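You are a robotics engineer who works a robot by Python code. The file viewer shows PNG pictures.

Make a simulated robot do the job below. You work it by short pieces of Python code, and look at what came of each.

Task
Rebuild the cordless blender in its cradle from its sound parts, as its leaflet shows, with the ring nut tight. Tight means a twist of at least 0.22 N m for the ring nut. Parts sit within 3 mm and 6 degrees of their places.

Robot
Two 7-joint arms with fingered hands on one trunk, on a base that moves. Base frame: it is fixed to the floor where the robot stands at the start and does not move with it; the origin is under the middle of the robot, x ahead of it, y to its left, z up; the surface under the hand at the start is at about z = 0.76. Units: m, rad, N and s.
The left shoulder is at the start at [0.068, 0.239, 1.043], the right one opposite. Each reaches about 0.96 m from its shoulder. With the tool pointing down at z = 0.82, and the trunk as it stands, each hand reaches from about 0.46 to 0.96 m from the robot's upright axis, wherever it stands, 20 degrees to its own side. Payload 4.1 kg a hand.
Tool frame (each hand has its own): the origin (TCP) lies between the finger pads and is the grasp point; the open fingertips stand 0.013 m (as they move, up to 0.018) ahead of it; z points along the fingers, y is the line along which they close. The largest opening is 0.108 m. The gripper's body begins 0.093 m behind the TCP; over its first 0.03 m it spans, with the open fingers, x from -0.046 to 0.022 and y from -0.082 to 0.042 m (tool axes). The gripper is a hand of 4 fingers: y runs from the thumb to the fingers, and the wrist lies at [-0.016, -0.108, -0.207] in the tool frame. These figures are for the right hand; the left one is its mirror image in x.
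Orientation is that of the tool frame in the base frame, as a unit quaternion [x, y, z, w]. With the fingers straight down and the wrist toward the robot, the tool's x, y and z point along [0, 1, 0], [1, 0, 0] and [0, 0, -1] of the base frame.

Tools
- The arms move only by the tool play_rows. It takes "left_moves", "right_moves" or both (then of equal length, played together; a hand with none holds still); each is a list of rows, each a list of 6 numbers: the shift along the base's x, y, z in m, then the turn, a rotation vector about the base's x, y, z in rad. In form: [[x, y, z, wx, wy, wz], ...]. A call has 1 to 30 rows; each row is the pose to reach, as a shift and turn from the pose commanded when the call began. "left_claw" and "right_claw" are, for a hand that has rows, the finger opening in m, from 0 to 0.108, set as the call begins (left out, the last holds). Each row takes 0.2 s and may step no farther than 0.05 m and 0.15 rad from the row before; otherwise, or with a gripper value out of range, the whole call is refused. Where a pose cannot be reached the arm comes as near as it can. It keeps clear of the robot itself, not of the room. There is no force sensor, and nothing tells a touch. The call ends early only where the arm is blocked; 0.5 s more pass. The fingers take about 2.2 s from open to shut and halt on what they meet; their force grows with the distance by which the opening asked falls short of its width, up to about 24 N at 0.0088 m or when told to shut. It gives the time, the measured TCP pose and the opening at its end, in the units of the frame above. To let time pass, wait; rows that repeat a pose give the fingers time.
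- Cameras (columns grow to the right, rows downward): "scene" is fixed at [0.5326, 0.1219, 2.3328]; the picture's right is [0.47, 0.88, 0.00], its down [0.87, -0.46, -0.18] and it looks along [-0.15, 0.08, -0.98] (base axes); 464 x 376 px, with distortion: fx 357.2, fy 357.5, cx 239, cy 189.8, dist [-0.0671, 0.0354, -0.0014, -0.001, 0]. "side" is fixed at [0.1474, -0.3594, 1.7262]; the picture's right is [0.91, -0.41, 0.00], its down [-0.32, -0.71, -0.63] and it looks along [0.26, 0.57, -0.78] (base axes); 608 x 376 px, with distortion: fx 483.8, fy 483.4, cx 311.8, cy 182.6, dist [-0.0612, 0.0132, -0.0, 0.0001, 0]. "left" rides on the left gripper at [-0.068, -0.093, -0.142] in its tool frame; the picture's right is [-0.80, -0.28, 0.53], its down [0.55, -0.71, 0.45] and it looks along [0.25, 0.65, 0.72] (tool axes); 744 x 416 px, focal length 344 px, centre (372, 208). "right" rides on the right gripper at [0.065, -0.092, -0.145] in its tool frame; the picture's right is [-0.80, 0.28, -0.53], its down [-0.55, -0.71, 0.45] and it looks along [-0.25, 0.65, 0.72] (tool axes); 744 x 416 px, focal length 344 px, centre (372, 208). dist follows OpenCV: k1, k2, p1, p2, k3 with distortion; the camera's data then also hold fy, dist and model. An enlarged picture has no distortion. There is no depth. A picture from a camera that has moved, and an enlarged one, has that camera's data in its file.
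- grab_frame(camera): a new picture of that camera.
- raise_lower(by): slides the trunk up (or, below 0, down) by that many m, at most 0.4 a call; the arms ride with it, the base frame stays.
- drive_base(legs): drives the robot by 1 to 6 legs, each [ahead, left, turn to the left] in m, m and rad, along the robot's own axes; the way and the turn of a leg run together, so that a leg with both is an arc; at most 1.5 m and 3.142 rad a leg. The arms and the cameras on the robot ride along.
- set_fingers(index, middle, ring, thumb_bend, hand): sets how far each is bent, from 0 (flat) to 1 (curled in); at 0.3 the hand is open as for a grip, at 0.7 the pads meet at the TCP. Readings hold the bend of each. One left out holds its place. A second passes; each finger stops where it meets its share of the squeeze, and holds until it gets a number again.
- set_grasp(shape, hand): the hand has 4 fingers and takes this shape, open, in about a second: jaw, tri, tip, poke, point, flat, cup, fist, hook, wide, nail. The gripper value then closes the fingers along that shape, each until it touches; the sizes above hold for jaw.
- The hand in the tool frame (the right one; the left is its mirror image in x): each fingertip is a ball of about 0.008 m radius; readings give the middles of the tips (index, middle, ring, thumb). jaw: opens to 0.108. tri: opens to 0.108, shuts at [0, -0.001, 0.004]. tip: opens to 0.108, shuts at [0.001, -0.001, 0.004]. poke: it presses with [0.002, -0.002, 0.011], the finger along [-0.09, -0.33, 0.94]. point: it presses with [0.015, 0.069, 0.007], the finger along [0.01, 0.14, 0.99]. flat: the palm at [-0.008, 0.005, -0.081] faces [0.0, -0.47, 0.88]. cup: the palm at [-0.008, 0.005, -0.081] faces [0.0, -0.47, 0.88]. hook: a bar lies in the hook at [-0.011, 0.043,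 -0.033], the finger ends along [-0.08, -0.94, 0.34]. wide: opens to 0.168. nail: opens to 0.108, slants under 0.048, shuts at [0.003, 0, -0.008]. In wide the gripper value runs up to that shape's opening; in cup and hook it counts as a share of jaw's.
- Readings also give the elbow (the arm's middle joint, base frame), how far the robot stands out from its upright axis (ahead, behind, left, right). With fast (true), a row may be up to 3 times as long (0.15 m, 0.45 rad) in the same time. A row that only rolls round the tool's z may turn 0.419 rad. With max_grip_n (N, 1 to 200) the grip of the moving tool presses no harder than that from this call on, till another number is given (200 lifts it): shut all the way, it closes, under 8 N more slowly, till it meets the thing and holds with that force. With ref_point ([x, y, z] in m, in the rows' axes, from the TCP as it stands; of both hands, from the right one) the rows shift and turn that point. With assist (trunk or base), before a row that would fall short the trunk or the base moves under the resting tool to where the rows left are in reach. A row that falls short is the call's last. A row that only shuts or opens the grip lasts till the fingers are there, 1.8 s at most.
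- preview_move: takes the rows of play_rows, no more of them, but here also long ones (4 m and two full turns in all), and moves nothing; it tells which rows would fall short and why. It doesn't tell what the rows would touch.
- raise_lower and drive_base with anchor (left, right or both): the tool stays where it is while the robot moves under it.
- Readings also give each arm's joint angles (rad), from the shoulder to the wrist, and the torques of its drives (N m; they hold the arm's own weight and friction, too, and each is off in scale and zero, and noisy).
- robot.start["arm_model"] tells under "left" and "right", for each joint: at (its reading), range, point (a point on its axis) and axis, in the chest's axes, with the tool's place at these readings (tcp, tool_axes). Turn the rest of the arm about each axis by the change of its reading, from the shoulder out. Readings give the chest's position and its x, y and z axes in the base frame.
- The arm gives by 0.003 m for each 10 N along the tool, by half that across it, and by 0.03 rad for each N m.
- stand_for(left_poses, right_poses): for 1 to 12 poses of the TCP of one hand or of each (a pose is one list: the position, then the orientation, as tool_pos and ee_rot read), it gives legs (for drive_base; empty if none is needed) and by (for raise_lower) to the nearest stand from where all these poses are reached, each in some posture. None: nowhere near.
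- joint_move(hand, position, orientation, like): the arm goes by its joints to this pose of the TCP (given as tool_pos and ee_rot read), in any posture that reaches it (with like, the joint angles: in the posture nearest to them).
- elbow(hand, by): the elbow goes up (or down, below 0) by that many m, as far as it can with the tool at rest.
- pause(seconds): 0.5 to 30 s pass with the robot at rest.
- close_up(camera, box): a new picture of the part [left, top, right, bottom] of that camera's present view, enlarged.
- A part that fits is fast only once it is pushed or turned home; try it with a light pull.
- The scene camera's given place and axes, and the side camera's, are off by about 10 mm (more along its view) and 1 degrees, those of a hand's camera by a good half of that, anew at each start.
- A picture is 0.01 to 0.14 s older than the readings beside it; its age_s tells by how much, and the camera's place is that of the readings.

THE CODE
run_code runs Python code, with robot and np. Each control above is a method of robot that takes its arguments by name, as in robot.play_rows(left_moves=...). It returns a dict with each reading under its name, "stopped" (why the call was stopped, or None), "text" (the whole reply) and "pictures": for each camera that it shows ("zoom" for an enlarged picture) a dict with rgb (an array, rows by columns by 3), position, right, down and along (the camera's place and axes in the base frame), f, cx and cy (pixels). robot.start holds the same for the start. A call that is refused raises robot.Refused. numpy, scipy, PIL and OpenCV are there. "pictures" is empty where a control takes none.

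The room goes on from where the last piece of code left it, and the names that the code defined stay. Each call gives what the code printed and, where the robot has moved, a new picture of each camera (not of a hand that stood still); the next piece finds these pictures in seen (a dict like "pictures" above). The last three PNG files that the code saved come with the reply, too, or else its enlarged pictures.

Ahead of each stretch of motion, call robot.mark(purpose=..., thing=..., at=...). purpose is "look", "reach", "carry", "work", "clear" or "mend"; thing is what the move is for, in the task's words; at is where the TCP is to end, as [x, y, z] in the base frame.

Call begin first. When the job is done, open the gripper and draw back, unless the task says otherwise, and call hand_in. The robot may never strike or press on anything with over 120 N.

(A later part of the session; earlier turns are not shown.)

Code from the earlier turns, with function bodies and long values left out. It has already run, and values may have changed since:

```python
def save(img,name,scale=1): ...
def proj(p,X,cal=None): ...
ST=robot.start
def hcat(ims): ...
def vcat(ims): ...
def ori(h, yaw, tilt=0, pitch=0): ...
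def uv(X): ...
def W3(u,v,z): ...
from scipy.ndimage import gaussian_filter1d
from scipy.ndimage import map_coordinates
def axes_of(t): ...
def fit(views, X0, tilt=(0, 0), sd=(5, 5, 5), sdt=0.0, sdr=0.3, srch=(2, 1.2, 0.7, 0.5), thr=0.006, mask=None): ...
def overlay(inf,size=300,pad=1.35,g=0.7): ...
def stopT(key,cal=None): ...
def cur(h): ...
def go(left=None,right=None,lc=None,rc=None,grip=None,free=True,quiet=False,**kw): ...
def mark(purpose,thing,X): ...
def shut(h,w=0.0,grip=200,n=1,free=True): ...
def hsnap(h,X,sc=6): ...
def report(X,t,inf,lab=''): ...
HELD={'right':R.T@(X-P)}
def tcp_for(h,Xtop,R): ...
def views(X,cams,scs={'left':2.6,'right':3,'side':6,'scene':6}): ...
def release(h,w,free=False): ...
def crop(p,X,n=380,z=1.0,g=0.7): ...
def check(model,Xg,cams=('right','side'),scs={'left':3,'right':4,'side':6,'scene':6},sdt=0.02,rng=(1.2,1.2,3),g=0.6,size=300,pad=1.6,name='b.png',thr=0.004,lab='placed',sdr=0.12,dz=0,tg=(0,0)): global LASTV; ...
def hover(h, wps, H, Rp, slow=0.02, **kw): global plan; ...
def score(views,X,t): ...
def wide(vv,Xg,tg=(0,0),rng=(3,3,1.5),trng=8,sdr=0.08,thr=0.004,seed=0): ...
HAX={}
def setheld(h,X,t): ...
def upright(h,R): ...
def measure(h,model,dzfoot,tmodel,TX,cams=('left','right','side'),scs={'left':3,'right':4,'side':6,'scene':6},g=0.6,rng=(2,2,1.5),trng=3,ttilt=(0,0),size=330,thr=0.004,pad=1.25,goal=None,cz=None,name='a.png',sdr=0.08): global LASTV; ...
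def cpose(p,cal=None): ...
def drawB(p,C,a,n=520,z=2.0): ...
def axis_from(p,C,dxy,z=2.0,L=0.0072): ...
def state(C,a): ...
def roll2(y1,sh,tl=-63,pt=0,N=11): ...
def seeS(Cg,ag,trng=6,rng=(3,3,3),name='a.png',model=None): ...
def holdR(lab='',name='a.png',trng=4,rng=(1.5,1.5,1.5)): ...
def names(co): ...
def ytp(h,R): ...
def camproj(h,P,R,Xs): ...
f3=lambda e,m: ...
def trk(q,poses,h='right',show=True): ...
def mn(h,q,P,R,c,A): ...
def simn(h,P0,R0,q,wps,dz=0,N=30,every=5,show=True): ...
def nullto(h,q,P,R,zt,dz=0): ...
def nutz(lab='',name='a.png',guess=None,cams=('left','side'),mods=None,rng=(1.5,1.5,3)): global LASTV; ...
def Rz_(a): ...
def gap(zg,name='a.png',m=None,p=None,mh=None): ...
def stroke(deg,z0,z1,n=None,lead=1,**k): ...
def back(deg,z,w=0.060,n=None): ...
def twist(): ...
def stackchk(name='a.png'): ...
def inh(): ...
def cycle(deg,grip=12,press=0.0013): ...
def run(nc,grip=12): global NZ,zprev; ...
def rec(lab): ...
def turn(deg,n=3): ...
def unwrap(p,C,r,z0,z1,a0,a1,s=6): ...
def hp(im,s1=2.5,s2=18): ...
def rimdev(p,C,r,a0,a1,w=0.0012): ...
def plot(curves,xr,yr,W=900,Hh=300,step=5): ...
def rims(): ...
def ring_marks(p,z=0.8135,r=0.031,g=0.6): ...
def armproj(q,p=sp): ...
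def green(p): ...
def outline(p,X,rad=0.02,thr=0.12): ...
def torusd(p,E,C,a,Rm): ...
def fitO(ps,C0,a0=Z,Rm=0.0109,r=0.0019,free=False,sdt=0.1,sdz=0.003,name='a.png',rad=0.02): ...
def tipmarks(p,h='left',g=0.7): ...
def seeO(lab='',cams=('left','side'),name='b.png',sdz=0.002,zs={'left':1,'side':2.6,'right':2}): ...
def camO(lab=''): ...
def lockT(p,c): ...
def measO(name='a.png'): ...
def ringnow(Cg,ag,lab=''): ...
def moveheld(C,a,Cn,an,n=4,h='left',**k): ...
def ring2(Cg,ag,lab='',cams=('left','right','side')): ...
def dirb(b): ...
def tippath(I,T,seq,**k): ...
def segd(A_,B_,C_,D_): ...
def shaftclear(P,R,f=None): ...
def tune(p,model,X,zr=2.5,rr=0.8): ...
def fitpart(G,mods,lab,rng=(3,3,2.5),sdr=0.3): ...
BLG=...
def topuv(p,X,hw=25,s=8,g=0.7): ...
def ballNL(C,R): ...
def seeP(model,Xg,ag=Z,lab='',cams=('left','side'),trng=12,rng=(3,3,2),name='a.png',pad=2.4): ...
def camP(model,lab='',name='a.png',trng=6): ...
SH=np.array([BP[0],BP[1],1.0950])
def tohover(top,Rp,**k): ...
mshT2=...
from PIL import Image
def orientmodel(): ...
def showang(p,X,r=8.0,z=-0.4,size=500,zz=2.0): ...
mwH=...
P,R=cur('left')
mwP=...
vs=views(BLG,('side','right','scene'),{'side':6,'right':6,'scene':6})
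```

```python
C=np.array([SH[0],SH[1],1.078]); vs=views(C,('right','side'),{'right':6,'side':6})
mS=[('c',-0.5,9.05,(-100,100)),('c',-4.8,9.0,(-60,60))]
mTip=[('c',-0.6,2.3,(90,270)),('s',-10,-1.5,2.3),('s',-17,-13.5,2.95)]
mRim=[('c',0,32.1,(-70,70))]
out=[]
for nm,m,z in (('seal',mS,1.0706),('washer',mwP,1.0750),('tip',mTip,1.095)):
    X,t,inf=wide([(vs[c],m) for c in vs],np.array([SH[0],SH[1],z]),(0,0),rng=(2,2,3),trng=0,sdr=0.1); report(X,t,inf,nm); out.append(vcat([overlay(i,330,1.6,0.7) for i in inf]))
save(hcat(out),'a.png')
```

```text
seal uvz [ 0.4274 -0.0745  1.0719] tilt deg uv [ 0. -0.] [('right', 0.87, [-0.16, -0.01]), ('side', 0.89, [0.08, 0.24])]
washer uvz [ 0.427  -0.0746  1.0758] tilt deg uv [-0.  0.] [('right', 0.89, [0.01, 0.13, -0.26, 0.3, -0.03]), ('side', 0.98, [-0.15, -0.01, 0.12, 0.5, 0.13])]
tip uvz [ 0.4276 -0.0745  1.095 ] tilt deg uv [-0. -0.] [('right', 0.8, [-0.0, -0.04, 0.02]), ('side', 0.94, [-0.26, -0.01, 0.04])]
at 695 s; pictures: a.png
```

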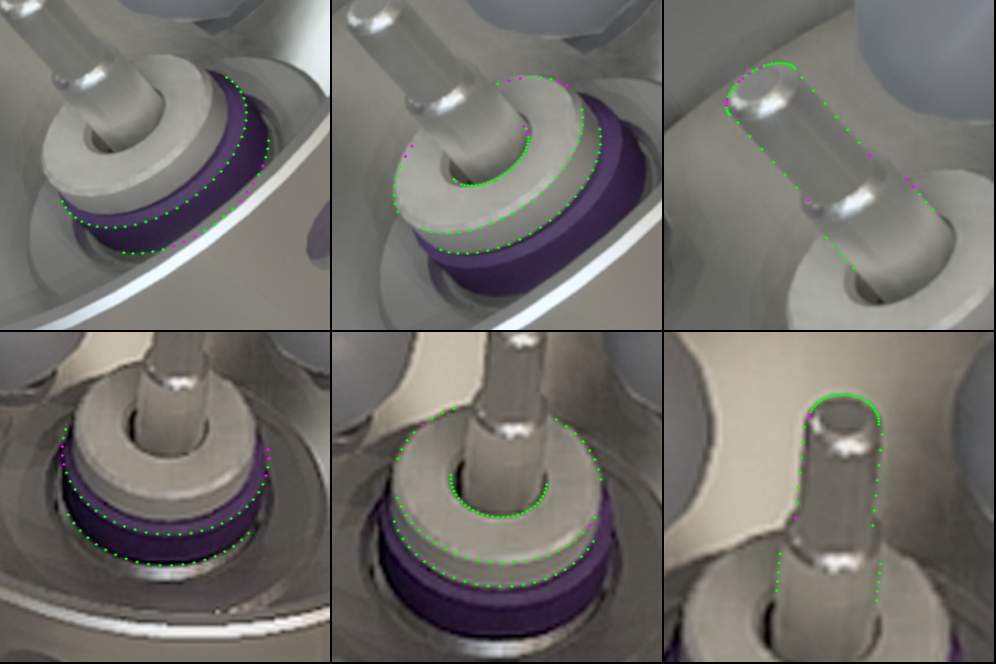

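```python
mbl=[('c',-0.7,7.0,(100,260)),('c',-0.3,3.4,(120,240)),('c',0,3.7,(-80,80)),('c',-7.0,7.0,(-70,70)),('c',-7.3,21,(100,260)),('c',-8.7,21,(-70,70))]
vs=views(BLG,('side','right','scene'),{'side':6,'right':5,'scene':6})
mb={'side':mbl,'right':mbl,'scene':[('c',-7.5,21,'all'),('c',-0.3,3.4,'all')]}
X,t,inf=wide([(vs[c],mb[c]) for c in vs],BLG,(0,0),rng=(2,2,2),trng=0,sdr=0.3); report(X,t,inf,'blade'); BLX=X
# rib bearings: unwrap on the rib-top plane
p=vs['side']; ang=np.arange(0,360,2.); prof=[]
for b in ang:
    Pp=np.array([X+W3(r*np.cos(np.radians(b)),r*np.sin(np.radians(b)),-0.0062) for r in np.linspace(0.012,0.018,8)]); u=proj(p,Pp)
    prof.append(map_coordinates(p['rgb'].astype(float).mean(2),[u[:,1],u[:,0]],order=1).mean())
prof=np.array(prof); d=np.abs(prof-gaussian_filter1d(prof,6,mode='wrap')); c=(d*np.exp(6j*np.radians(ang))).sum(); print('rib bearing mod 60:',np.degrees(np.angle(c))/6%60)
save(hcat([overlay(i,450,1.2,0.7) for i in inf]),'a.png')
```

```text
blade uvz [0.4327 0.1236 0.7777] tilt deg uv [0. 0.] [('side', 0.97, [-0.19, -0.09, -0.13, 0.34, -0.59, -0.55]), ('right', 0.42, [-0.3, 0.84, 0.72, 0.62, 0.54, -0.48]), ('scene', 0.88, [-0.64, -0.43])]
rib bearing mod 60: 55.51225409311968
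at 695 s; pictures: a.png
```

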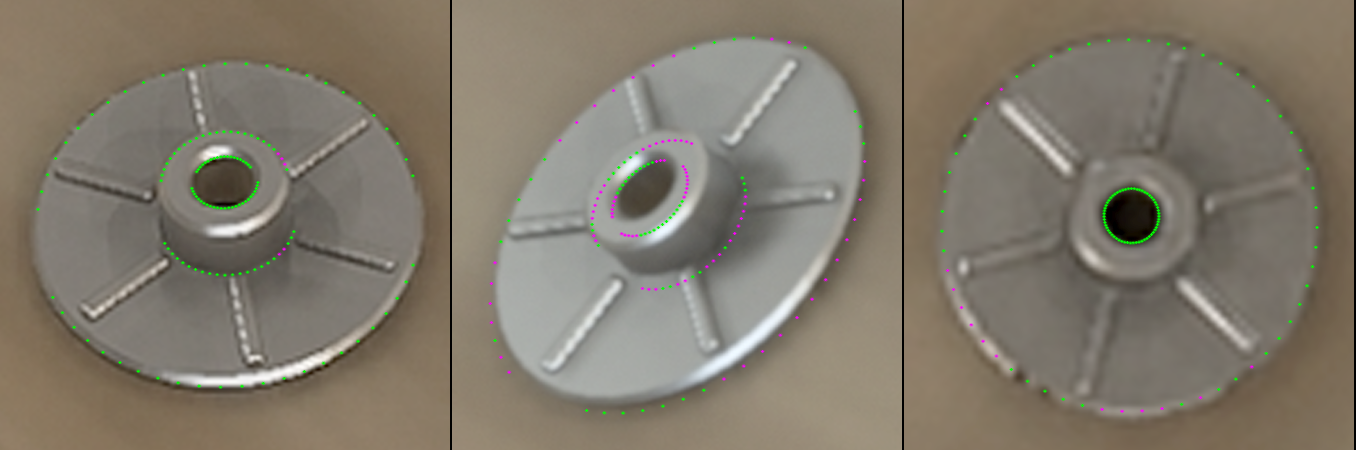

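```python
RB=ori('left',-35,0); P,R=cur('left')
Hb=ballNL(np.array([BLX[0],BLX[1],0.7945]),RB)
wps=[(P+[0,0,0.024],R),(P+W3(0,0.045,0.036),R),(Hb+[0,0,0.21]+W3(0,-0.02,0),RB)]
go(left=[(P+[0,0,0.022],R)],vmax=0.012,v0=0.004,v1=0.012,acc=0.006,free=True,quiet=True) if False else None
_=simn('left',P,R,np.array(ST['left_joint angles']),wps+[(Hb+[0,0,0.04],RB),(Hb,RB)],every=5)
Image.fromarray(np.zeros((8,8,3),np.uint8)).save('s.png')
```

```text
[ 0.429 -0.038  1.117] (-42, 14, 2) m0.44 [ 1.02  0.62 -0.81  2.08  1.05 -1.32  0.79] elb [0.27 0.38 1.17] fore [0.33 0.07 1.29] wr [0.39 0.09 1.31] leaf 0.195 top 0.630
[0.431 0.033 1.061] (-39, 8, 1) m0.36 [ 0.89  0.73 -0.85  2.15  0.92 -1.31  0.75] elb [0.23 0.43 1.15] fore [0.31 0.12 1.24] wr [0.37 0.14 1.26] leaf 0.166 top 0.636
[0.433 0.101 0.996] (-35, 0, 0) m0.34 [ 0.75  0.82 -0.91  2.17  0.72 -1.26  0.71] elb [0.18 0.46 1.13] fore [0.3  0.16 1.18] wr [0.35 0.18 1.2 ] leaf 0.132 top 0.636
[0.433 0.115 0.904] (-35, 0, 0) m0.47 [ 0.62  0.78 -0.98  2.04  0.57 -1.1   0.65] elb [0.15 0.46 1.09] fore [0.3  0.17 1.09] wr [0.35 0.19 1.11] leaf 0.086 top 0.609
[0.433 0.124 0.825] (-35, 0, 0) m0.63 [ 0.53  0.73 -1.02  1.88  0.48 -0.94  0.6 ] elb [0.13 0.45 1.05] fore [0.3  0.17 1.01] wr [0.35 0.2  1.03] leaf 0.047 top 0.594
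[0.433 0.125 0.786] (-35, 0, 0) m0.73 [ 0.5   0.69 -1.04  1.79  0.44 -0.86  0.58] elb [0.12 0.44 1.04] fore [0.3  0.17 0.97] wr [0.35 0.2  0.99] leaf 0.027 top 0.587
at 695 s; pictures: s.png
```

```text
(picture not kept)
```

```python
P,R=cur('left')
go(left=[(P+[0,0,0.022],R),(P+W3(0,0.018,0.036),R)],vmax=0.016,v0=0.004,v1=0.016,acc=0.008,rnd=0.008)
mark('reach','blade',Hb-[0,0,0.016])
P,R=cur('left')
hover('left',[(P+W3(0,0.05,0.0),R),(Hb+[0,0,0.21]+W3(0,-0.01,0),RB)],Hb,RB,slow=0.015,lc=0.025,v0=0.016)
mblL=[('c',-0.7,7.0,(100,260)),('c',-0.3,3.4,(120,240)),('c',0,3.7,(-80,80)),('c',-7.0,7.0,(-70,70)),('c',-7.3,20.4,(100,200)),('c',-8.7,20.4,(-10,70))]
X,a=seeP(mblL,BLX,lab='blade',cams=('left',),trng=0.01,pad=1.5)
```

```text
left t 696.2 uvz [ 0.4284 -0.0573  1.1212] meas-cmd [-0.7 -0.6  2.1] [ 2. -0. -0.] w 0.013 q [ 1.05  0.57 -0.83  2.06  1.03 -1.34  0.83] elb [0.27 0.36 1.17]
left t 699.8 uvz [0.4341 0.1258 0.7853] meas-cmd [ 0.7  1.3 -0.5] [1. 1. 2.] w 0.0229 q [ 0.48  0.68 -1.02  1.79  0.43 -0.88  0.57] elb [0.11 0.44 1.03]
blade uvz [0.4313 0.1243 0.7798] tilt deg uv [0.78 0.68] [('left', 0.94, [0.02, -0.1, -0.05, 0.02, 0.02, 0.01])]
   in hand [-3.  -0.7  5. ] [ 0.017  0.004 -1.   ] rel balls [-2.1 -0.2 12. ] dist 40.1 ball z [0.7914, 0.7923]
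at 700 s; pictures: scene, left, side, a.png
```

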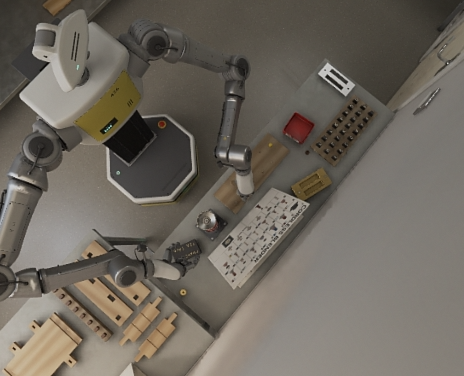

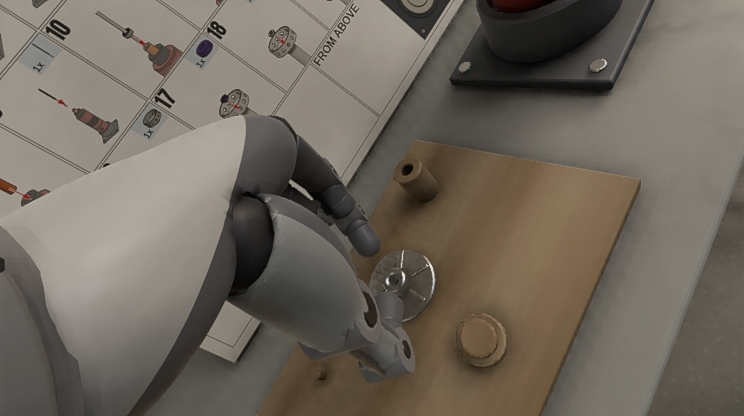

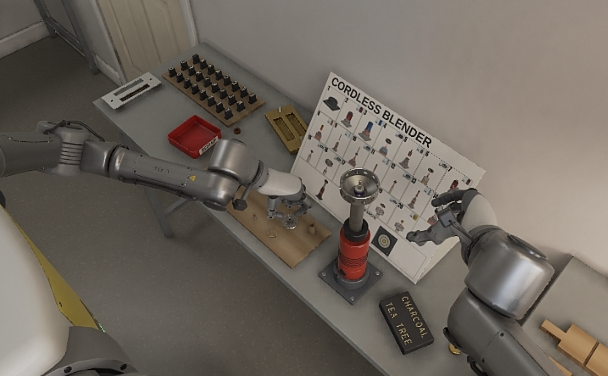

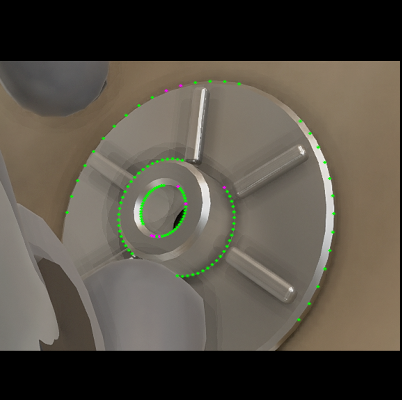

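```python
mbs={'left':mblL,'side':[('c',-0.7,7.0,(100,260)),('c',-0.3,3.4,(120,240)),('c',0,3.7,(-80,80)),('c',-7.0,7.0,(-70,70)),('c',-8.7,20.4,(-60,60))]}
X,a=seeP(mbs,BLX,lab='blade',cams=('left','side'),trng=0.01,pad=1.5)
P,R=stopT(('left',ST['t'])); print('loc',uv(P),'cmd',uv(cur('left')[0]))
```

```text
blade uvz [0.4331 0.1242 0.7768] tilt deg uv [-0.5  -0.18] [('left', 0.85, [0.13, -0.01, -0.15, 0.09, 0.0, 0.07]), ('side', 0.64, [0.01, -0.07, -0.02, -0.01, 0.05])]
   in hand [-2.1  0.9  7.9] [-0.008 -0.006 -1.   ] rel balls [-1.2  1.4 15. ] dist 40.1 ball z [0.7914, 0.7923]
loc [0.4336 0.1264 0.7848] cmd [0.4341 0.1258 0.7853]
at 700 s; pictures: a.png
```

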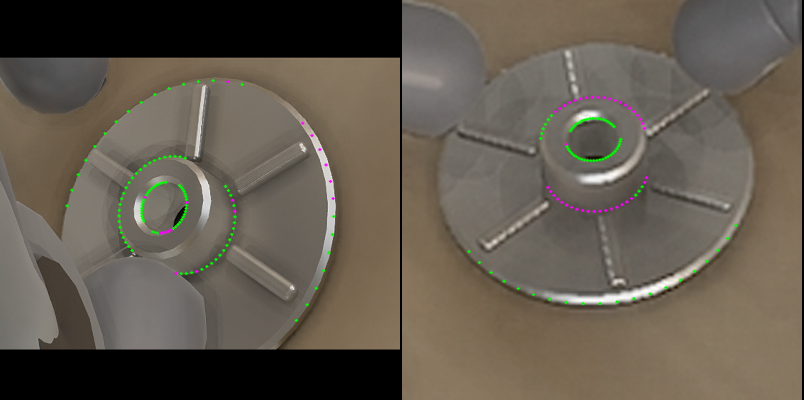

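```python
P,R=cur('left'); d=R@np.array([-0.0005,0.0011,0]); T=P+d; T[2]=0.7698
go(left=[(P+d+[0,0,-0.005],R),(T,R)],vmax=0.007,v0=0.003,v1=0.002,acc=0.003,rnd=0.002,free=False)
mbl2={'left':[('c',-0.7,7.0,(100,230)),('c',-0.3,3.4,(120,240)),('c',0,3.7,(-80,80)),('c',-7.0,7.0,(0,70)),('c',-7.3,20.4,(75,110)),('c',-8.7,20.4,(-10,60))],'side':[('c',-0.3,3.4,(120,240)),('c',0,3.7,(-80,80)),('c',-7.0,7.0,(-50,50)),('c',-8.7,20.4,(-60,60))]}
X,a=seeP(mbl2,X,lab='blade',cams=('left','side'),trng=0.01,pad=1.5)
print(np.array(ST['left_fingertips'])[[0,3]])
```

```text
left t 700.9 uvz [0.4348 0.1248 0.7698] meas-cmd [-1.3  0.2  1.7] [ 1. -5. -1.] w 0.0241 q [ 0.47  0.66 -1.03  1.75  0.41 -0.85  0.56] elb [0.11 0.43 1.03]
blade uvz [0.4333 0.1242 0.7766] tilt deg uv [-2.26  1.35] [('left', 0.72, [0.06, 0.01, -0.01, 0.07, 0.01, 0.02]), ('side', 0.77, [-0.03, 0.01, -0.0, 0.05])]
   in hand [-1.1  0.3 -6.1] [-0.002 -0.042 -0.999] rel balls [-0.4  0.5  2.5] dist 40.8 ball z [0.7786, 0.7796]
[[-0.0013  0.0202 -0.008 ]
 [-0.0001 -0.0206 -0.0091]]
at 701 s; pictures: scene, left, side, a.png
```

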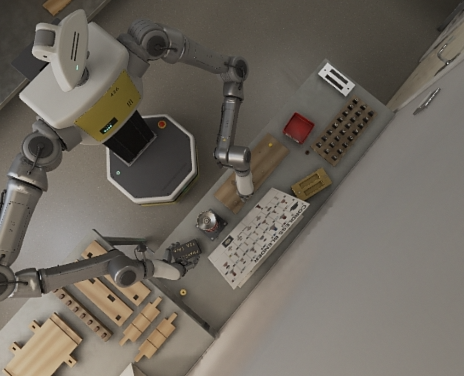

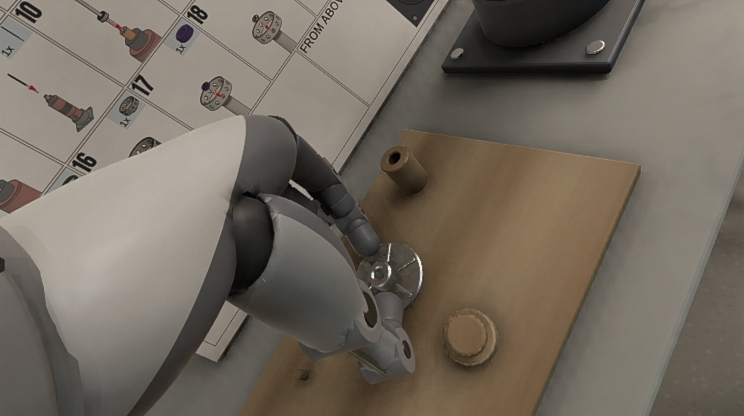

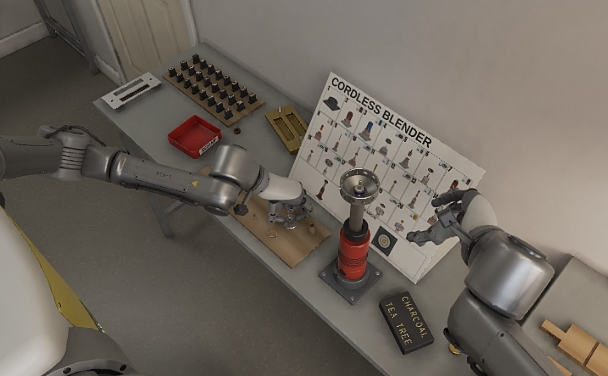

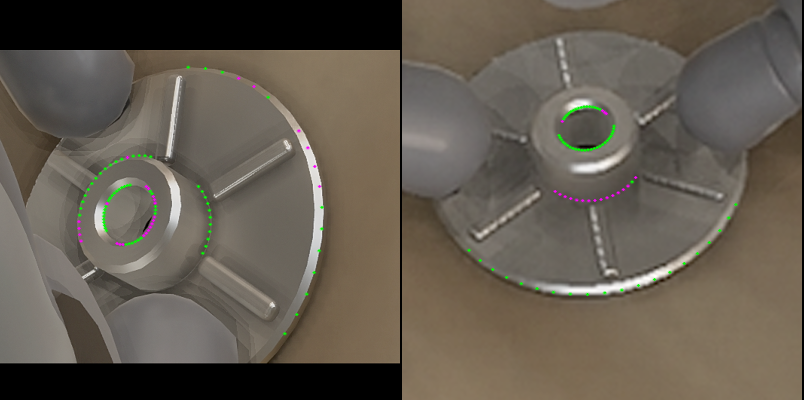

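```python
shut('left',0.0,6,n=2,free=False)
mbl3={'left':[('c',-0.3,3.4,(120,240)),('c',0,3.7,(20,100)),('c',-0.9,7.0,(15,90)),('c',-7.0,7.0,(10,70)),('c',-7.3,20.4,(75,110)),('c',-8.7,20.4,(-10,60))],'side':[('c',-0.3,3.4,(120,240)),('c',0,3.7,(-80,80)),('c',-7.3,20.4,(150,220)),('c',-8.7,20.4,(-60,60))]}
X,a=seeP(mbl3,X,lab='blade',cams=('left','side'),trng=4,pad=1.5)
print(np.array(ST['left_fingertips'])[[0,3]])
```

```text
left t 701.8 uvz [0.4348 0.1248 0.7698] meas-cmd [-0.7  0.5  2.1] [ 0. -7. -1.] w 0.0125 q [ 0.47  0.66 -1.03  1.75  0.41 -0.84  0.56] elb [0.11 0.43 1.03]
blade uvz [0.4322 0.1251 0.7763] tilt deg uv [-1.36  1.39] [('left', 0.72, [0.05, 0.02, -0.04, 0.02, 0.02, 0.03]), ('side', 0.94, [-0.04, -0.04, 0.01, 0.05])]
   in hand [-1.9 -1.4 -5.5] [ 0.007 -0.027 -1.   ] rel balls [-0.1  0.3  2.6] dist 28.6 ball z [0.7785, 0.7794]
[[-0.002   0.0126 -0.0075]
 [-0.0016 -0.016  -0.0086]]
at 702 s; pictures: scene, left, side, a.png
```

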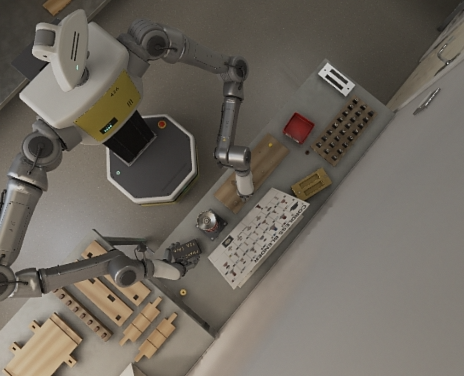

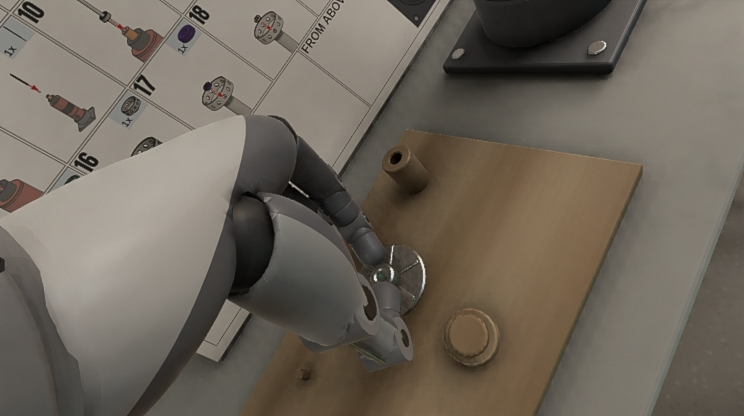

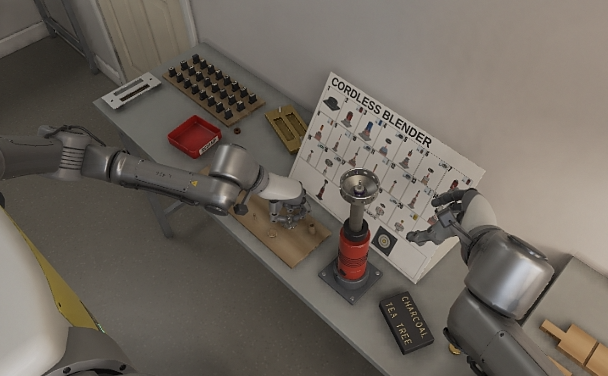

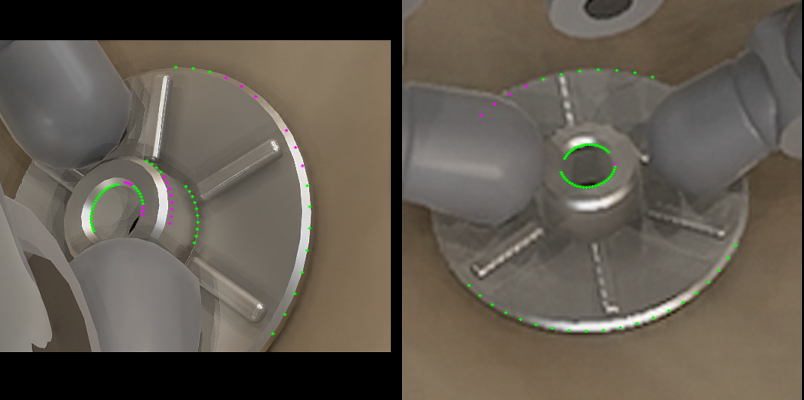

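```python
P,R=cur('left'); mark('carry','blade',np.array([SH[0],SH[1],1.084]))
X0,a0,p0=camP(mbl3['left'],'before',name=None,trng=3)
go(left=[(P+W3(0,0,0.013),R)],vmax=0.004,v0=0.0015,v1=0.002,acc=0.002,free=True)
X1,a1,p1=camP(mbl3['left'],'after',name=None,trng=8)
X,a=seeP(mbl3,X1,a1,lab='blade',cams=('left','side'),trng=6,pad=1.5)
print(np.array(ST['left_fingertips'])[[0,3]])
```

```text
before t 701.8 image pos mm at 165: [ 4.37 32.77] depth 175.2 axis tool [ 0.062  0.027 -0.998] in hand [-2.64 -3.   -8.16] inl 0.90
left t 703.3 uvz [0.4336 0.125  0.7823] meas-cmd [-2.2  0.4 -1. ] [-1.  0. -0.] w 0.0057 q [ 0.48  0.68 -1.02  1.78  0.42 -0.87  0.57] elb [0.11 0.44 1.03]
   after t 703.3 image pos mm at 165: [ 4.89 32.31] depth 175.5 axis tool [ 0.009  0.114 -0.993] in hand [-3.24 -2.65 -7.82] inl 0.56
blade uvz [0.4255 0.1222 0.788 ] tilt deg uv [ 2.45 -2.64] [('left', 0.5, [0.05, -0.02, -0.02, 0.01, -0.01, 0.0]), ('side', 0.68, [-0.02, 0.03, 0.0, -0.02])]
   in hand [-6.9 -3.9 -6.4] [-0.013  0.061 -0.998] rel balls [-4.7  0.8  2.3] dist 20.1 ball z [0.7902, 0.7906]
[[-0.0032  0.0053 -0.0085]
 [-0.0011 -0.0148 -0.0089]]
at 703 s; pictures: scene, left, side, a.png
```

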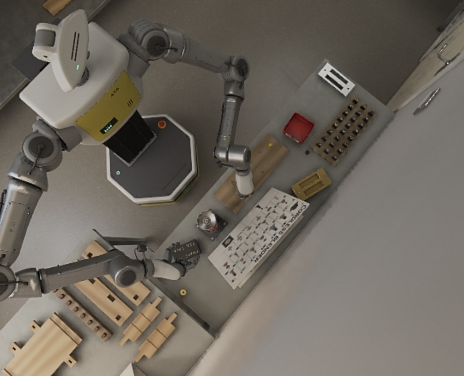

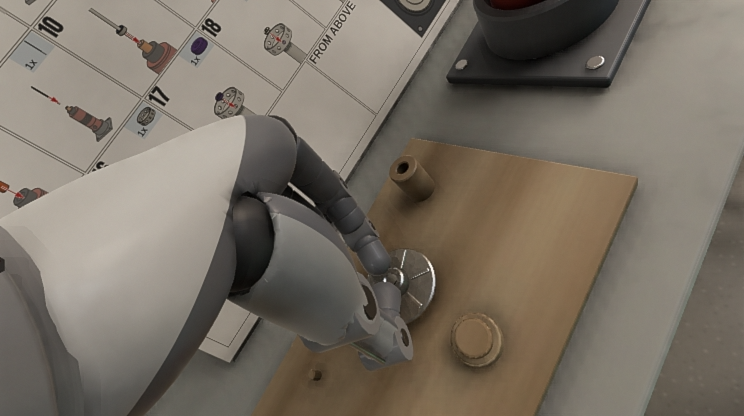

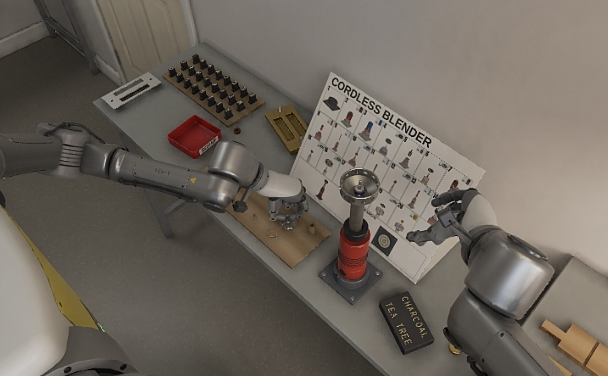

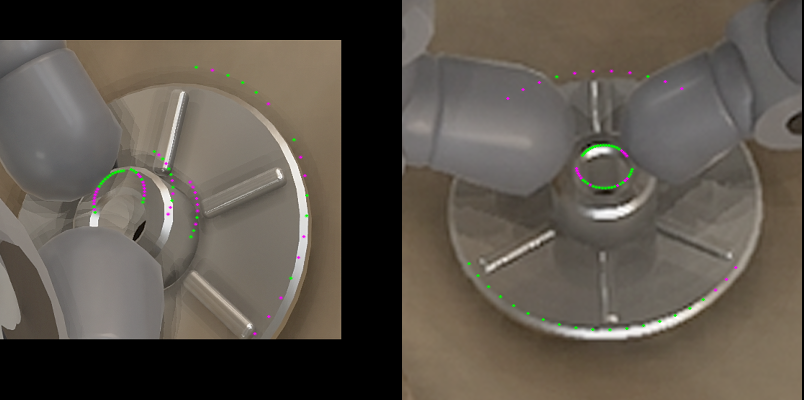

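```python
Xg=W3(0.4322,0.1251,0.781)
vs=views(Xg,('left','side','right'),{'left':5,'side':6,'right':5})
m4={'left':[('c',-0.3,3.4,(120,240)),('c',0,3.7,(20,100)),('c',-7.3,20.4,(70,110)),('c',-8.7,20.4,(-10,60))],'side':mbl3['side'],'right':[('c',-8.7,20.4,(-70,70)),('c',0,3.7,(-80,80))]}
X,t,inf=wide([(vs[c],m4[c]) for c in ('left','side')],Xg,(0,0),rng=(6,6,9),trng=12,sdr=0.05); report(X,t,inf,'blade')
save(vcat([hcat([crop(vs[c],Xg,480,z,0.7) for c,z in (('left',1.1),('side',3),('right',2.2))]),hcat([overlay(i,480,1.4,0.7) for i in inf])]),'a.png')
```

```text
blade uvz [0.4251 0.122  0.7861] tilt deg uv [-2.88 -0.05] [('left', 0.54, [-0.02, 0.1, -0.03, -0.01]), ('side', 0.82, [-0.01, -0.05, -0.01, 0.01])]
at 703 s; pictures: a.png
```

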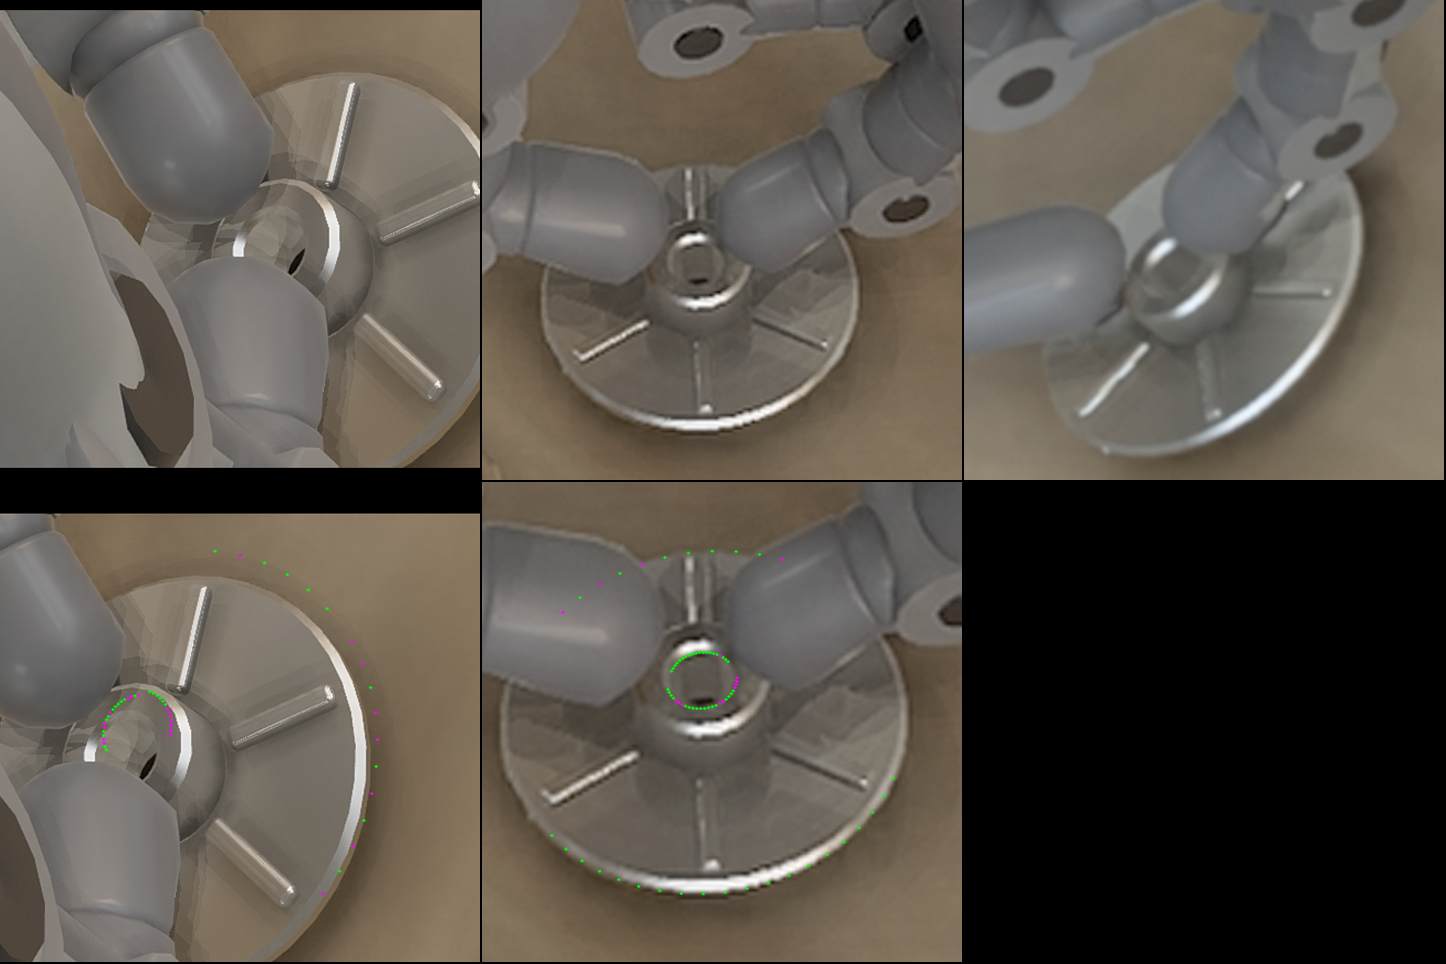

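```python
m5={'left':[('c',-0.9,7.0,(20,100)),('c',0,6.2,(20,100)),('c',-7.0,7.0,(10,70)),('c',-7.3,20.4,(75,110)),('c',-8.2,20.4,(-10,60)),('c',-7,19.8,(-10,60))],'side':[('c',-0.3,3.4,(120,240)),('c',0,3.7,(-80,80)),('c',-8.5,20.4,(-80,80)),('c',-7.3,20.4,(165,195))],'right':[('c',-8.5,20.4,(-90,70)),('c',-7.3,20.4,(240,270)),('c',-0.9,7.0,(-70,10))]}
res=[]
for cams in (('side','right'),('left','side'),('left','side','right')):
  for seed in (0,1):
    vv=[(vs[c],m5[c]) for c in cams]
    X,t,inf=wide(vv,W3(0.4275,0.123,0.783),(0,0),rng=(4,4,4),trng=10,sdr=0.05,seed=seed); report(X,t,inf,str(cams)); print(score(vv,X,t)); res.append((X,t,inf))
P,R=stopT(('left',ST['t'])); print((R.T@(X-P)*1e3).round(1))
save(hcat([overlay(i,480,1.4,0.7) for i in inf]),'a.png')
```

```text
('side', 'right') uvz [0.4277 0.1238 0.784 ] tilt deg uv [-0.93 -2.45] [('side', 0.55, [0.02, 0.01, 0.04, -0.01]), ('right', 0.51, [0.05, 0.02, -0.06])]
1.1841939888032122
('side', 'right') uvz [0.4273 0.1248 0.7812] tilt deg uv [-4.87  2.16] [('side', 0.77, [-0.03, -0.06, 0.08, 0.01]), ('right', 0.33, [-0.02, 0.01, 0.01])]
1.292772883819317
('left', 'side') uvz [0.4287 0.1235 0.7792] tilt deg uv [-0.23  0.9 ] [('left', 0.73, [0.02, 0.02, 0.03, -0.01, -0.01, -0.0]), ('side', 0.55, [0.0, -0.02, -0.0, -0.0])]
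1.103570706075736
('left', 'side') uvz [0.4267 0.1237 0.783 ] tilt deg uv [-3.02 -0.99] [('left', 0.81, [0.03, 0.11, -0.07, -0.01, -0.02, -0.04]), ('side', 0.71, [-0.03, -0.07, 0.07, -0.02])]
1.2176572131271164
('left', 'side', 'right') uvz [0.4271 0.1242 0.7821] tilt deg uv [-5.39  2.27] [('left', 0.55, [-0.03, 0.02, -0.04, 0.0, 0.02, 0.01]), ('side', 0.78, [-0.02, -0.08, 0.07, 0.01]), ('right', 0.24, [-0.0, -0.01, 0.0])]
1.7941764234005668
('left', 'side', 'right') uvz [0.4271 0.1242 0.7821] tilt deg uv [-5.35  2.2 ] [('left', 0.52, [-0.03, 0.03, -0.05, -0.0, 0.04, 0.0]), ('side', 0.78, [-0.02, -0.08, 0.07, 0.0]), ('right', 0.29, [-0.01, -0.0, -0.01])]
1.8027765989578424
[-4.3 -3.8 -0.4]
at 703 s; pictures: a.png
```

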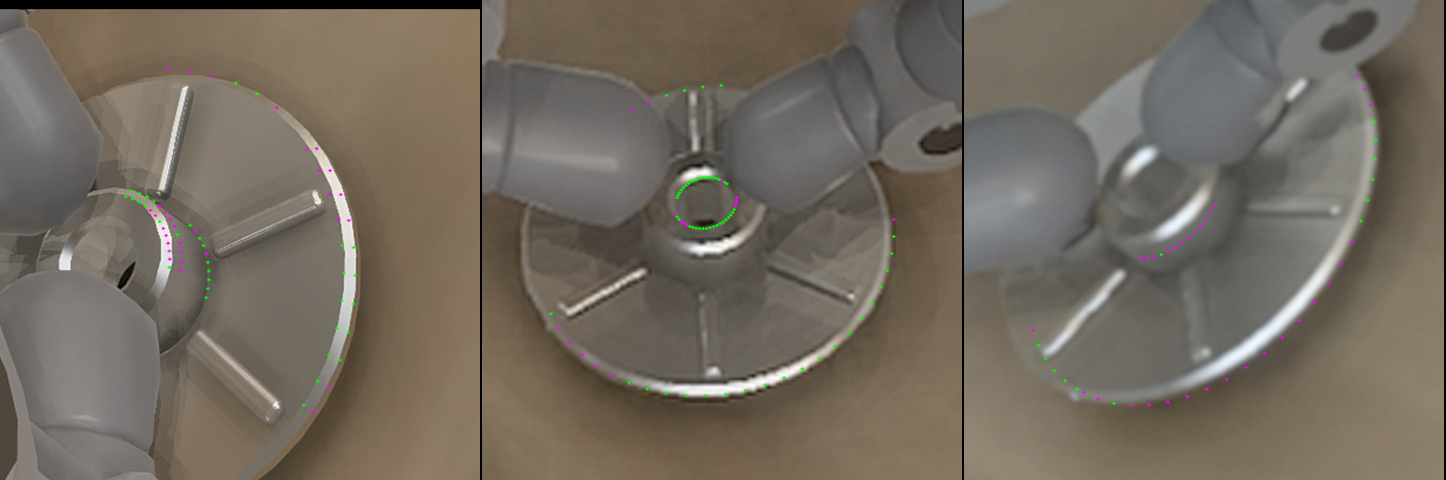

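```python
Xb=W3(0.4322,0.1251,0.7765)
save(hcat([crop(p0,Xb,760,1.25,0.7),crop(p1,W3(0.4271,0.1242,0.7821),760,1.25,0.7)]),'a.png')
print(p0['f'],p0['rgb'].shape,p1['f'])
```

```text
2044.2 (416, 744, 3) 2063.9
at 703 s; pictures: a.png
```

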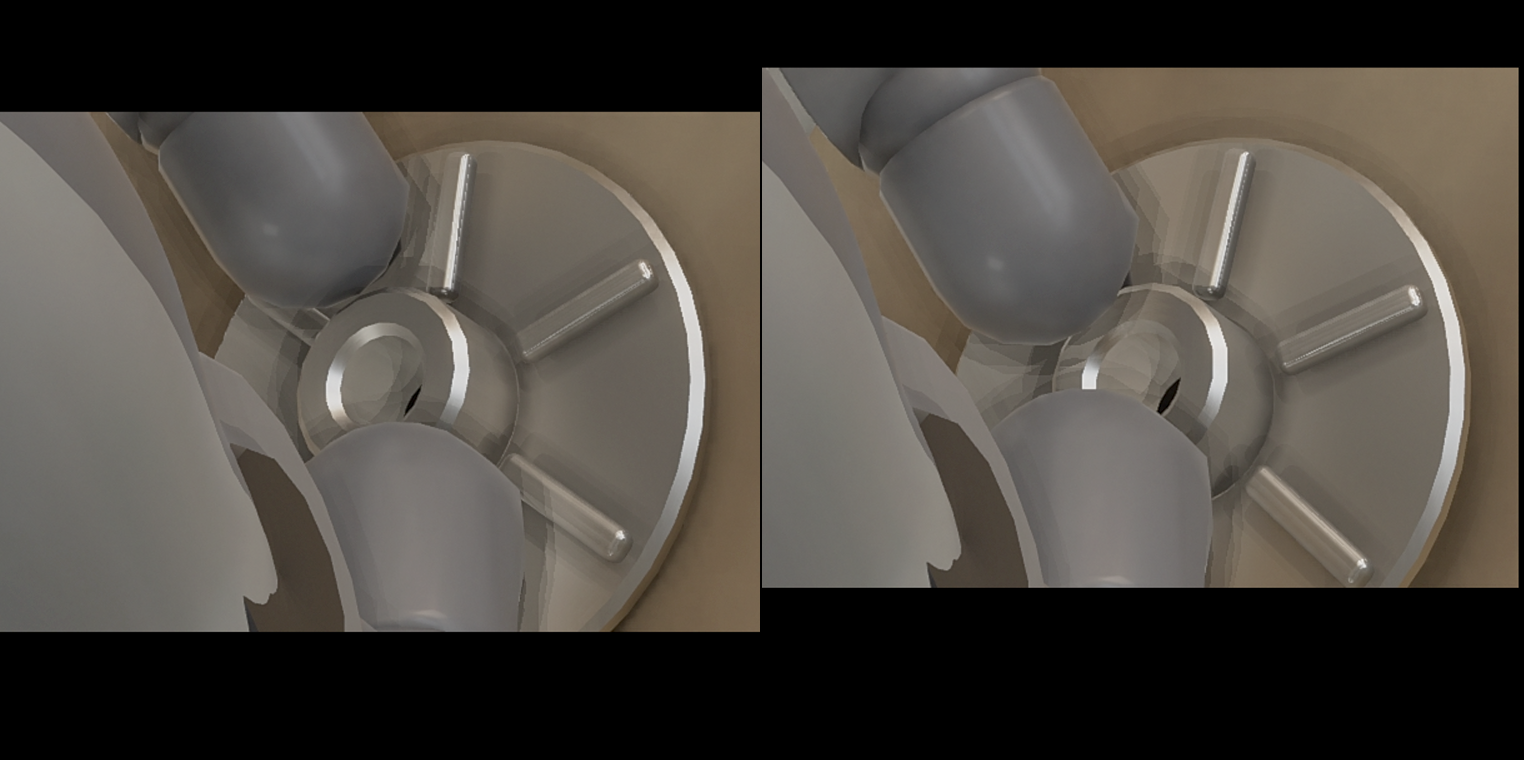

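```python
mc=[('c',0,6.0,(10,100)),('c',-0.9,6.9,(10,95)),('c',0,4.1,(130,215)),('c',-0.8,3.3,(170,215)),('c',-7.0,6.9,(5,60)),('c',-6.8,19.6,(5,70)),('c',-7.5,20.4,(5,105))]
X,t,inf0=wide([(p0,mc)],Xb,(0,0),rng=(1.5,1.5,0.0),trng=0,sdr=0.25); report(X,t,inf0,'before'); Xb0=X
mc2=[(m[0],m[1],m[2]+d,m[3]) for m,d in zip(mc,inf0[0]['dr'])]
X,t,inf0=fit([(p0,mc2)],Xb0,sd=(1,1,3),sdt=0.05,sdr=0.01,srch=(0.4,0.3,0.3)); report(X,t,inf0,'before free')
X,t,inf1=wide([(p1,mc2)],W3(0.4271,0.1242,0.7821),(0,0),rng=(3,3,4),trng=7,sdr=0.01); report(X,t,inf1,'after')
X,t,inf1=fit([(p1,mc2)],X,tilt=t,sd=(3,3,3),sdt=0.05,sdr=0.01,srch=(0.4,0.3,0.3)); report(X,t,inf1,'after')
P,R=stopT(('left',ST['t'])); print((R.T@(X-P)*1e3).round(1),(R.T@axes_of(t)[2]).round(3))
save(hcat([overlay(inf0[0],700,1.1,0.7),overlay(inf1[0],700,1.1,0.7)]),'a.png')
```

```text
before uvz [0.4326 0.1252 0.7765] tilt deg uv [-0.  0.] [('left', 0.87, [0.27, 0.06, 0.01, 0.15, 0.55, -0.2, 0.03])]
before free uvz [0.4325 0.1252 0.7767] tilt deg uv [ 0.21 -0.23] [('left', 0.88, [0.0, 0.0, 0.0, -0.0, 0.0, 0.0, -0.0])]
after uvz [0.4274 0.1243 0.7829] tilt deg uv [ 0.02 -0.98] [('left', 0.82, [-0.0, 0.0, -0.0, -0.0, 0.0, -0.0, 0.0])]
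after uvz [0.4275 0.1243 0.7828] tilt deg uv [ 0.22 -1.28] [('left', 0.87, [0.0, 0.0, -0.0, -0.0, 0.0, -0.0, -0.0])]
[-4.  -3.5 -1.2] [-0.016  0.015 -1.   ]
at 703 s; pictures: a.png
```

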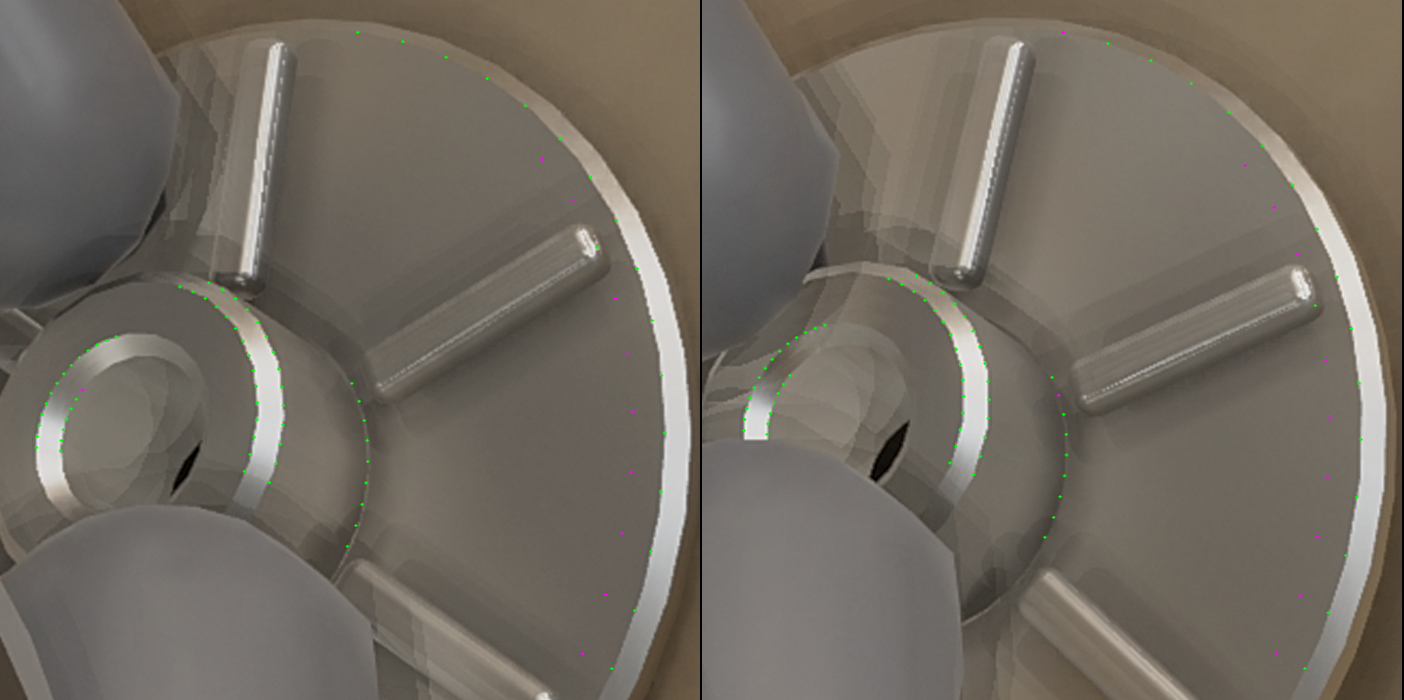

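```python
mcL=[m for i,m in enumerate(mc2) if i!=5]
setheld('left',X,t)
def camB(lab='',name=None):
    P,R=stopT(('left',ST['t'])); Xg=P+R@HELD['left']; ag=R@HAX['left']; p=hsnap('left',Xg,6)
    X,t,inf=wide([(p,mcL)],Xg,ag[:2]/ag[2],rng=(2,2,2),trng=6,sdr=0.01)
    X,t,inf=fit([(p,mcL)],X,tilt=t,sd=(3,3,3),sdt=0.05,sdr=0.01,srch=(0.4,0.3,0.3))
    a=axes_of(t)[2]; o,Rc=cpose(p); d=Rc.T@(X-o); f=np.array(ST['left_fingertips'])
    print('  ',lab,'t',ST['t'],'in hand',(R.T@(X-P)*1e3).round(2),'axis',(R.T@a).round(3),'inl %.2f'%inf[0]['frac'],'balls',(f[[0,3]]*1e3).round(1).tolist())
    if name: save(overlay(inf[0],500,1.3,0.7),name)
    return X,t,p
XA,tA,pA=camB('A')
P,R=cur('left')
go(left=[(P+W3(0,0,0.010),R)],vmax=0.004,v0=0.002,v1=0.002,acc=0.002,free=True)
XB,tB,pB=camB('B','a.png')
```

```text
A t 703.3 in hand [-4.08 -3.59 -1.23] axis [-0.014  0.017 -1.   ] inl 1.00 balls [[-3.2, 5.3, -8.5], [-1.1, -14.8, -8.9]]
left t 704.4 uvz [0.4331 0.1243 0.7925] meas-cmd [-1.4 -1.9  0.6] [ 0. -1.  0.] w 0.0057 q [ 0.49  0.69 -1.02  1.81  0.43 -0.9   0.57] elb [0.12 0.44 1.03]
   B t 704.4 in hand [-4.17 -3.63 -1.31] axis [-0.013  0.025 -1.   ] inl 0.96 balls [[-3.2, 5.3, -8.5], [-1.1, -14.8, -8.9]]
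at 704 s; pictures: scene, left, side, a.png
```

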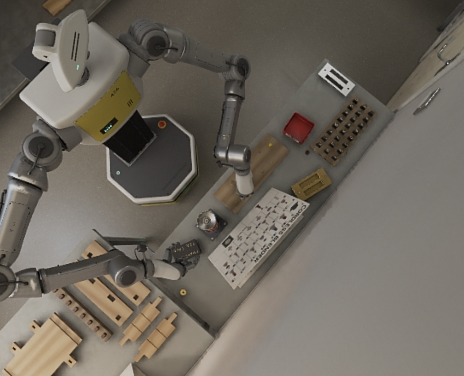

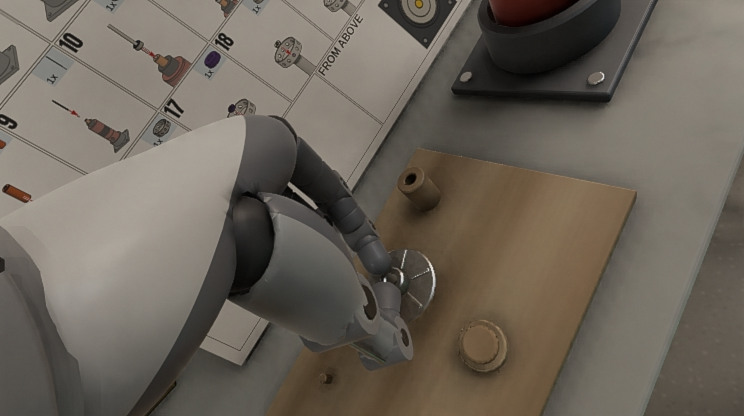

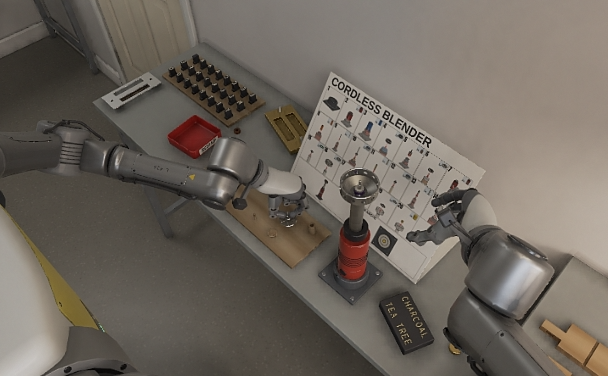

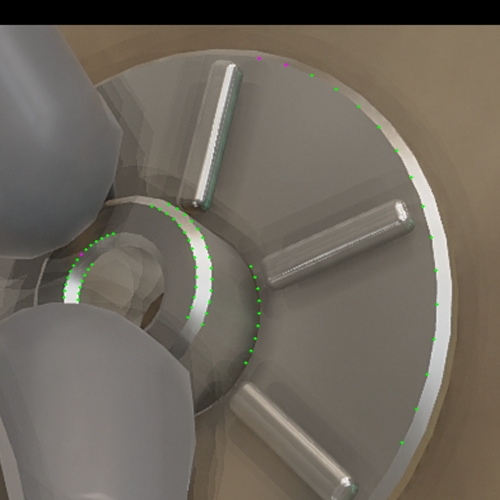

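```python
setheld('left',XB,tB); HELD['left']=np.array([-4.1,-3.6,-1.3])*1e-3
Rp=upright('left',ori('left',-40,0)); print(ytp('left',Rp))
H=tcp_for('left',np.array([SH[0],SH[1],1.110]),Rp); P,R=cur('left')
mark('carry','blade',H-[0,0,0.0175])
wps=[(P+W3(0.0,0,0.04),R),((P+H)/2*[1,1,0]+[0,0,1.02]+W3(0,0.03,0),Rp),(H+W3(0,0.055,0.02),Rp),(H+[0,0,0.02],Rp),(H,Rp)]
go(left=wps,vmax=0.030,v0=0.004,v1=0.003,rnd=0.016,acc=0.006)
XC,tC,pC=camB('C','b.png')
Xg=XC; vs=views(Xg-[0,0,0.01],('right','side'),{'right':4,'side':6})
save(hcat([crop(vs[c],Xg-[0,0,0.01],520,z,0.7) for c,z in (('right',1.2),('side',1.8))]),'a.png')
```

```text
(-40, 1, 1)
left t 709.1 uvz [ 0.4338 -0.0739  1.1085] meas-cmd [ 0.2  0.1 -0.2] [3. 1. 4.] w 0.0056 q [ 1.11  0.48 -0.95  2.06  0.8  -1.49  0.87] elb [0.29 0.32 1.18]
   C t 709.1 in hand [-4.32 -3.63 -1.32] axis [-0.026  0.028 -0.999] inl 0.99 balls [[-3.2, 5.3, -8.5], [-1.1, -14.8, -8.9]]
at 709 s; pictures: scene, left, side, b.png, a.png
```

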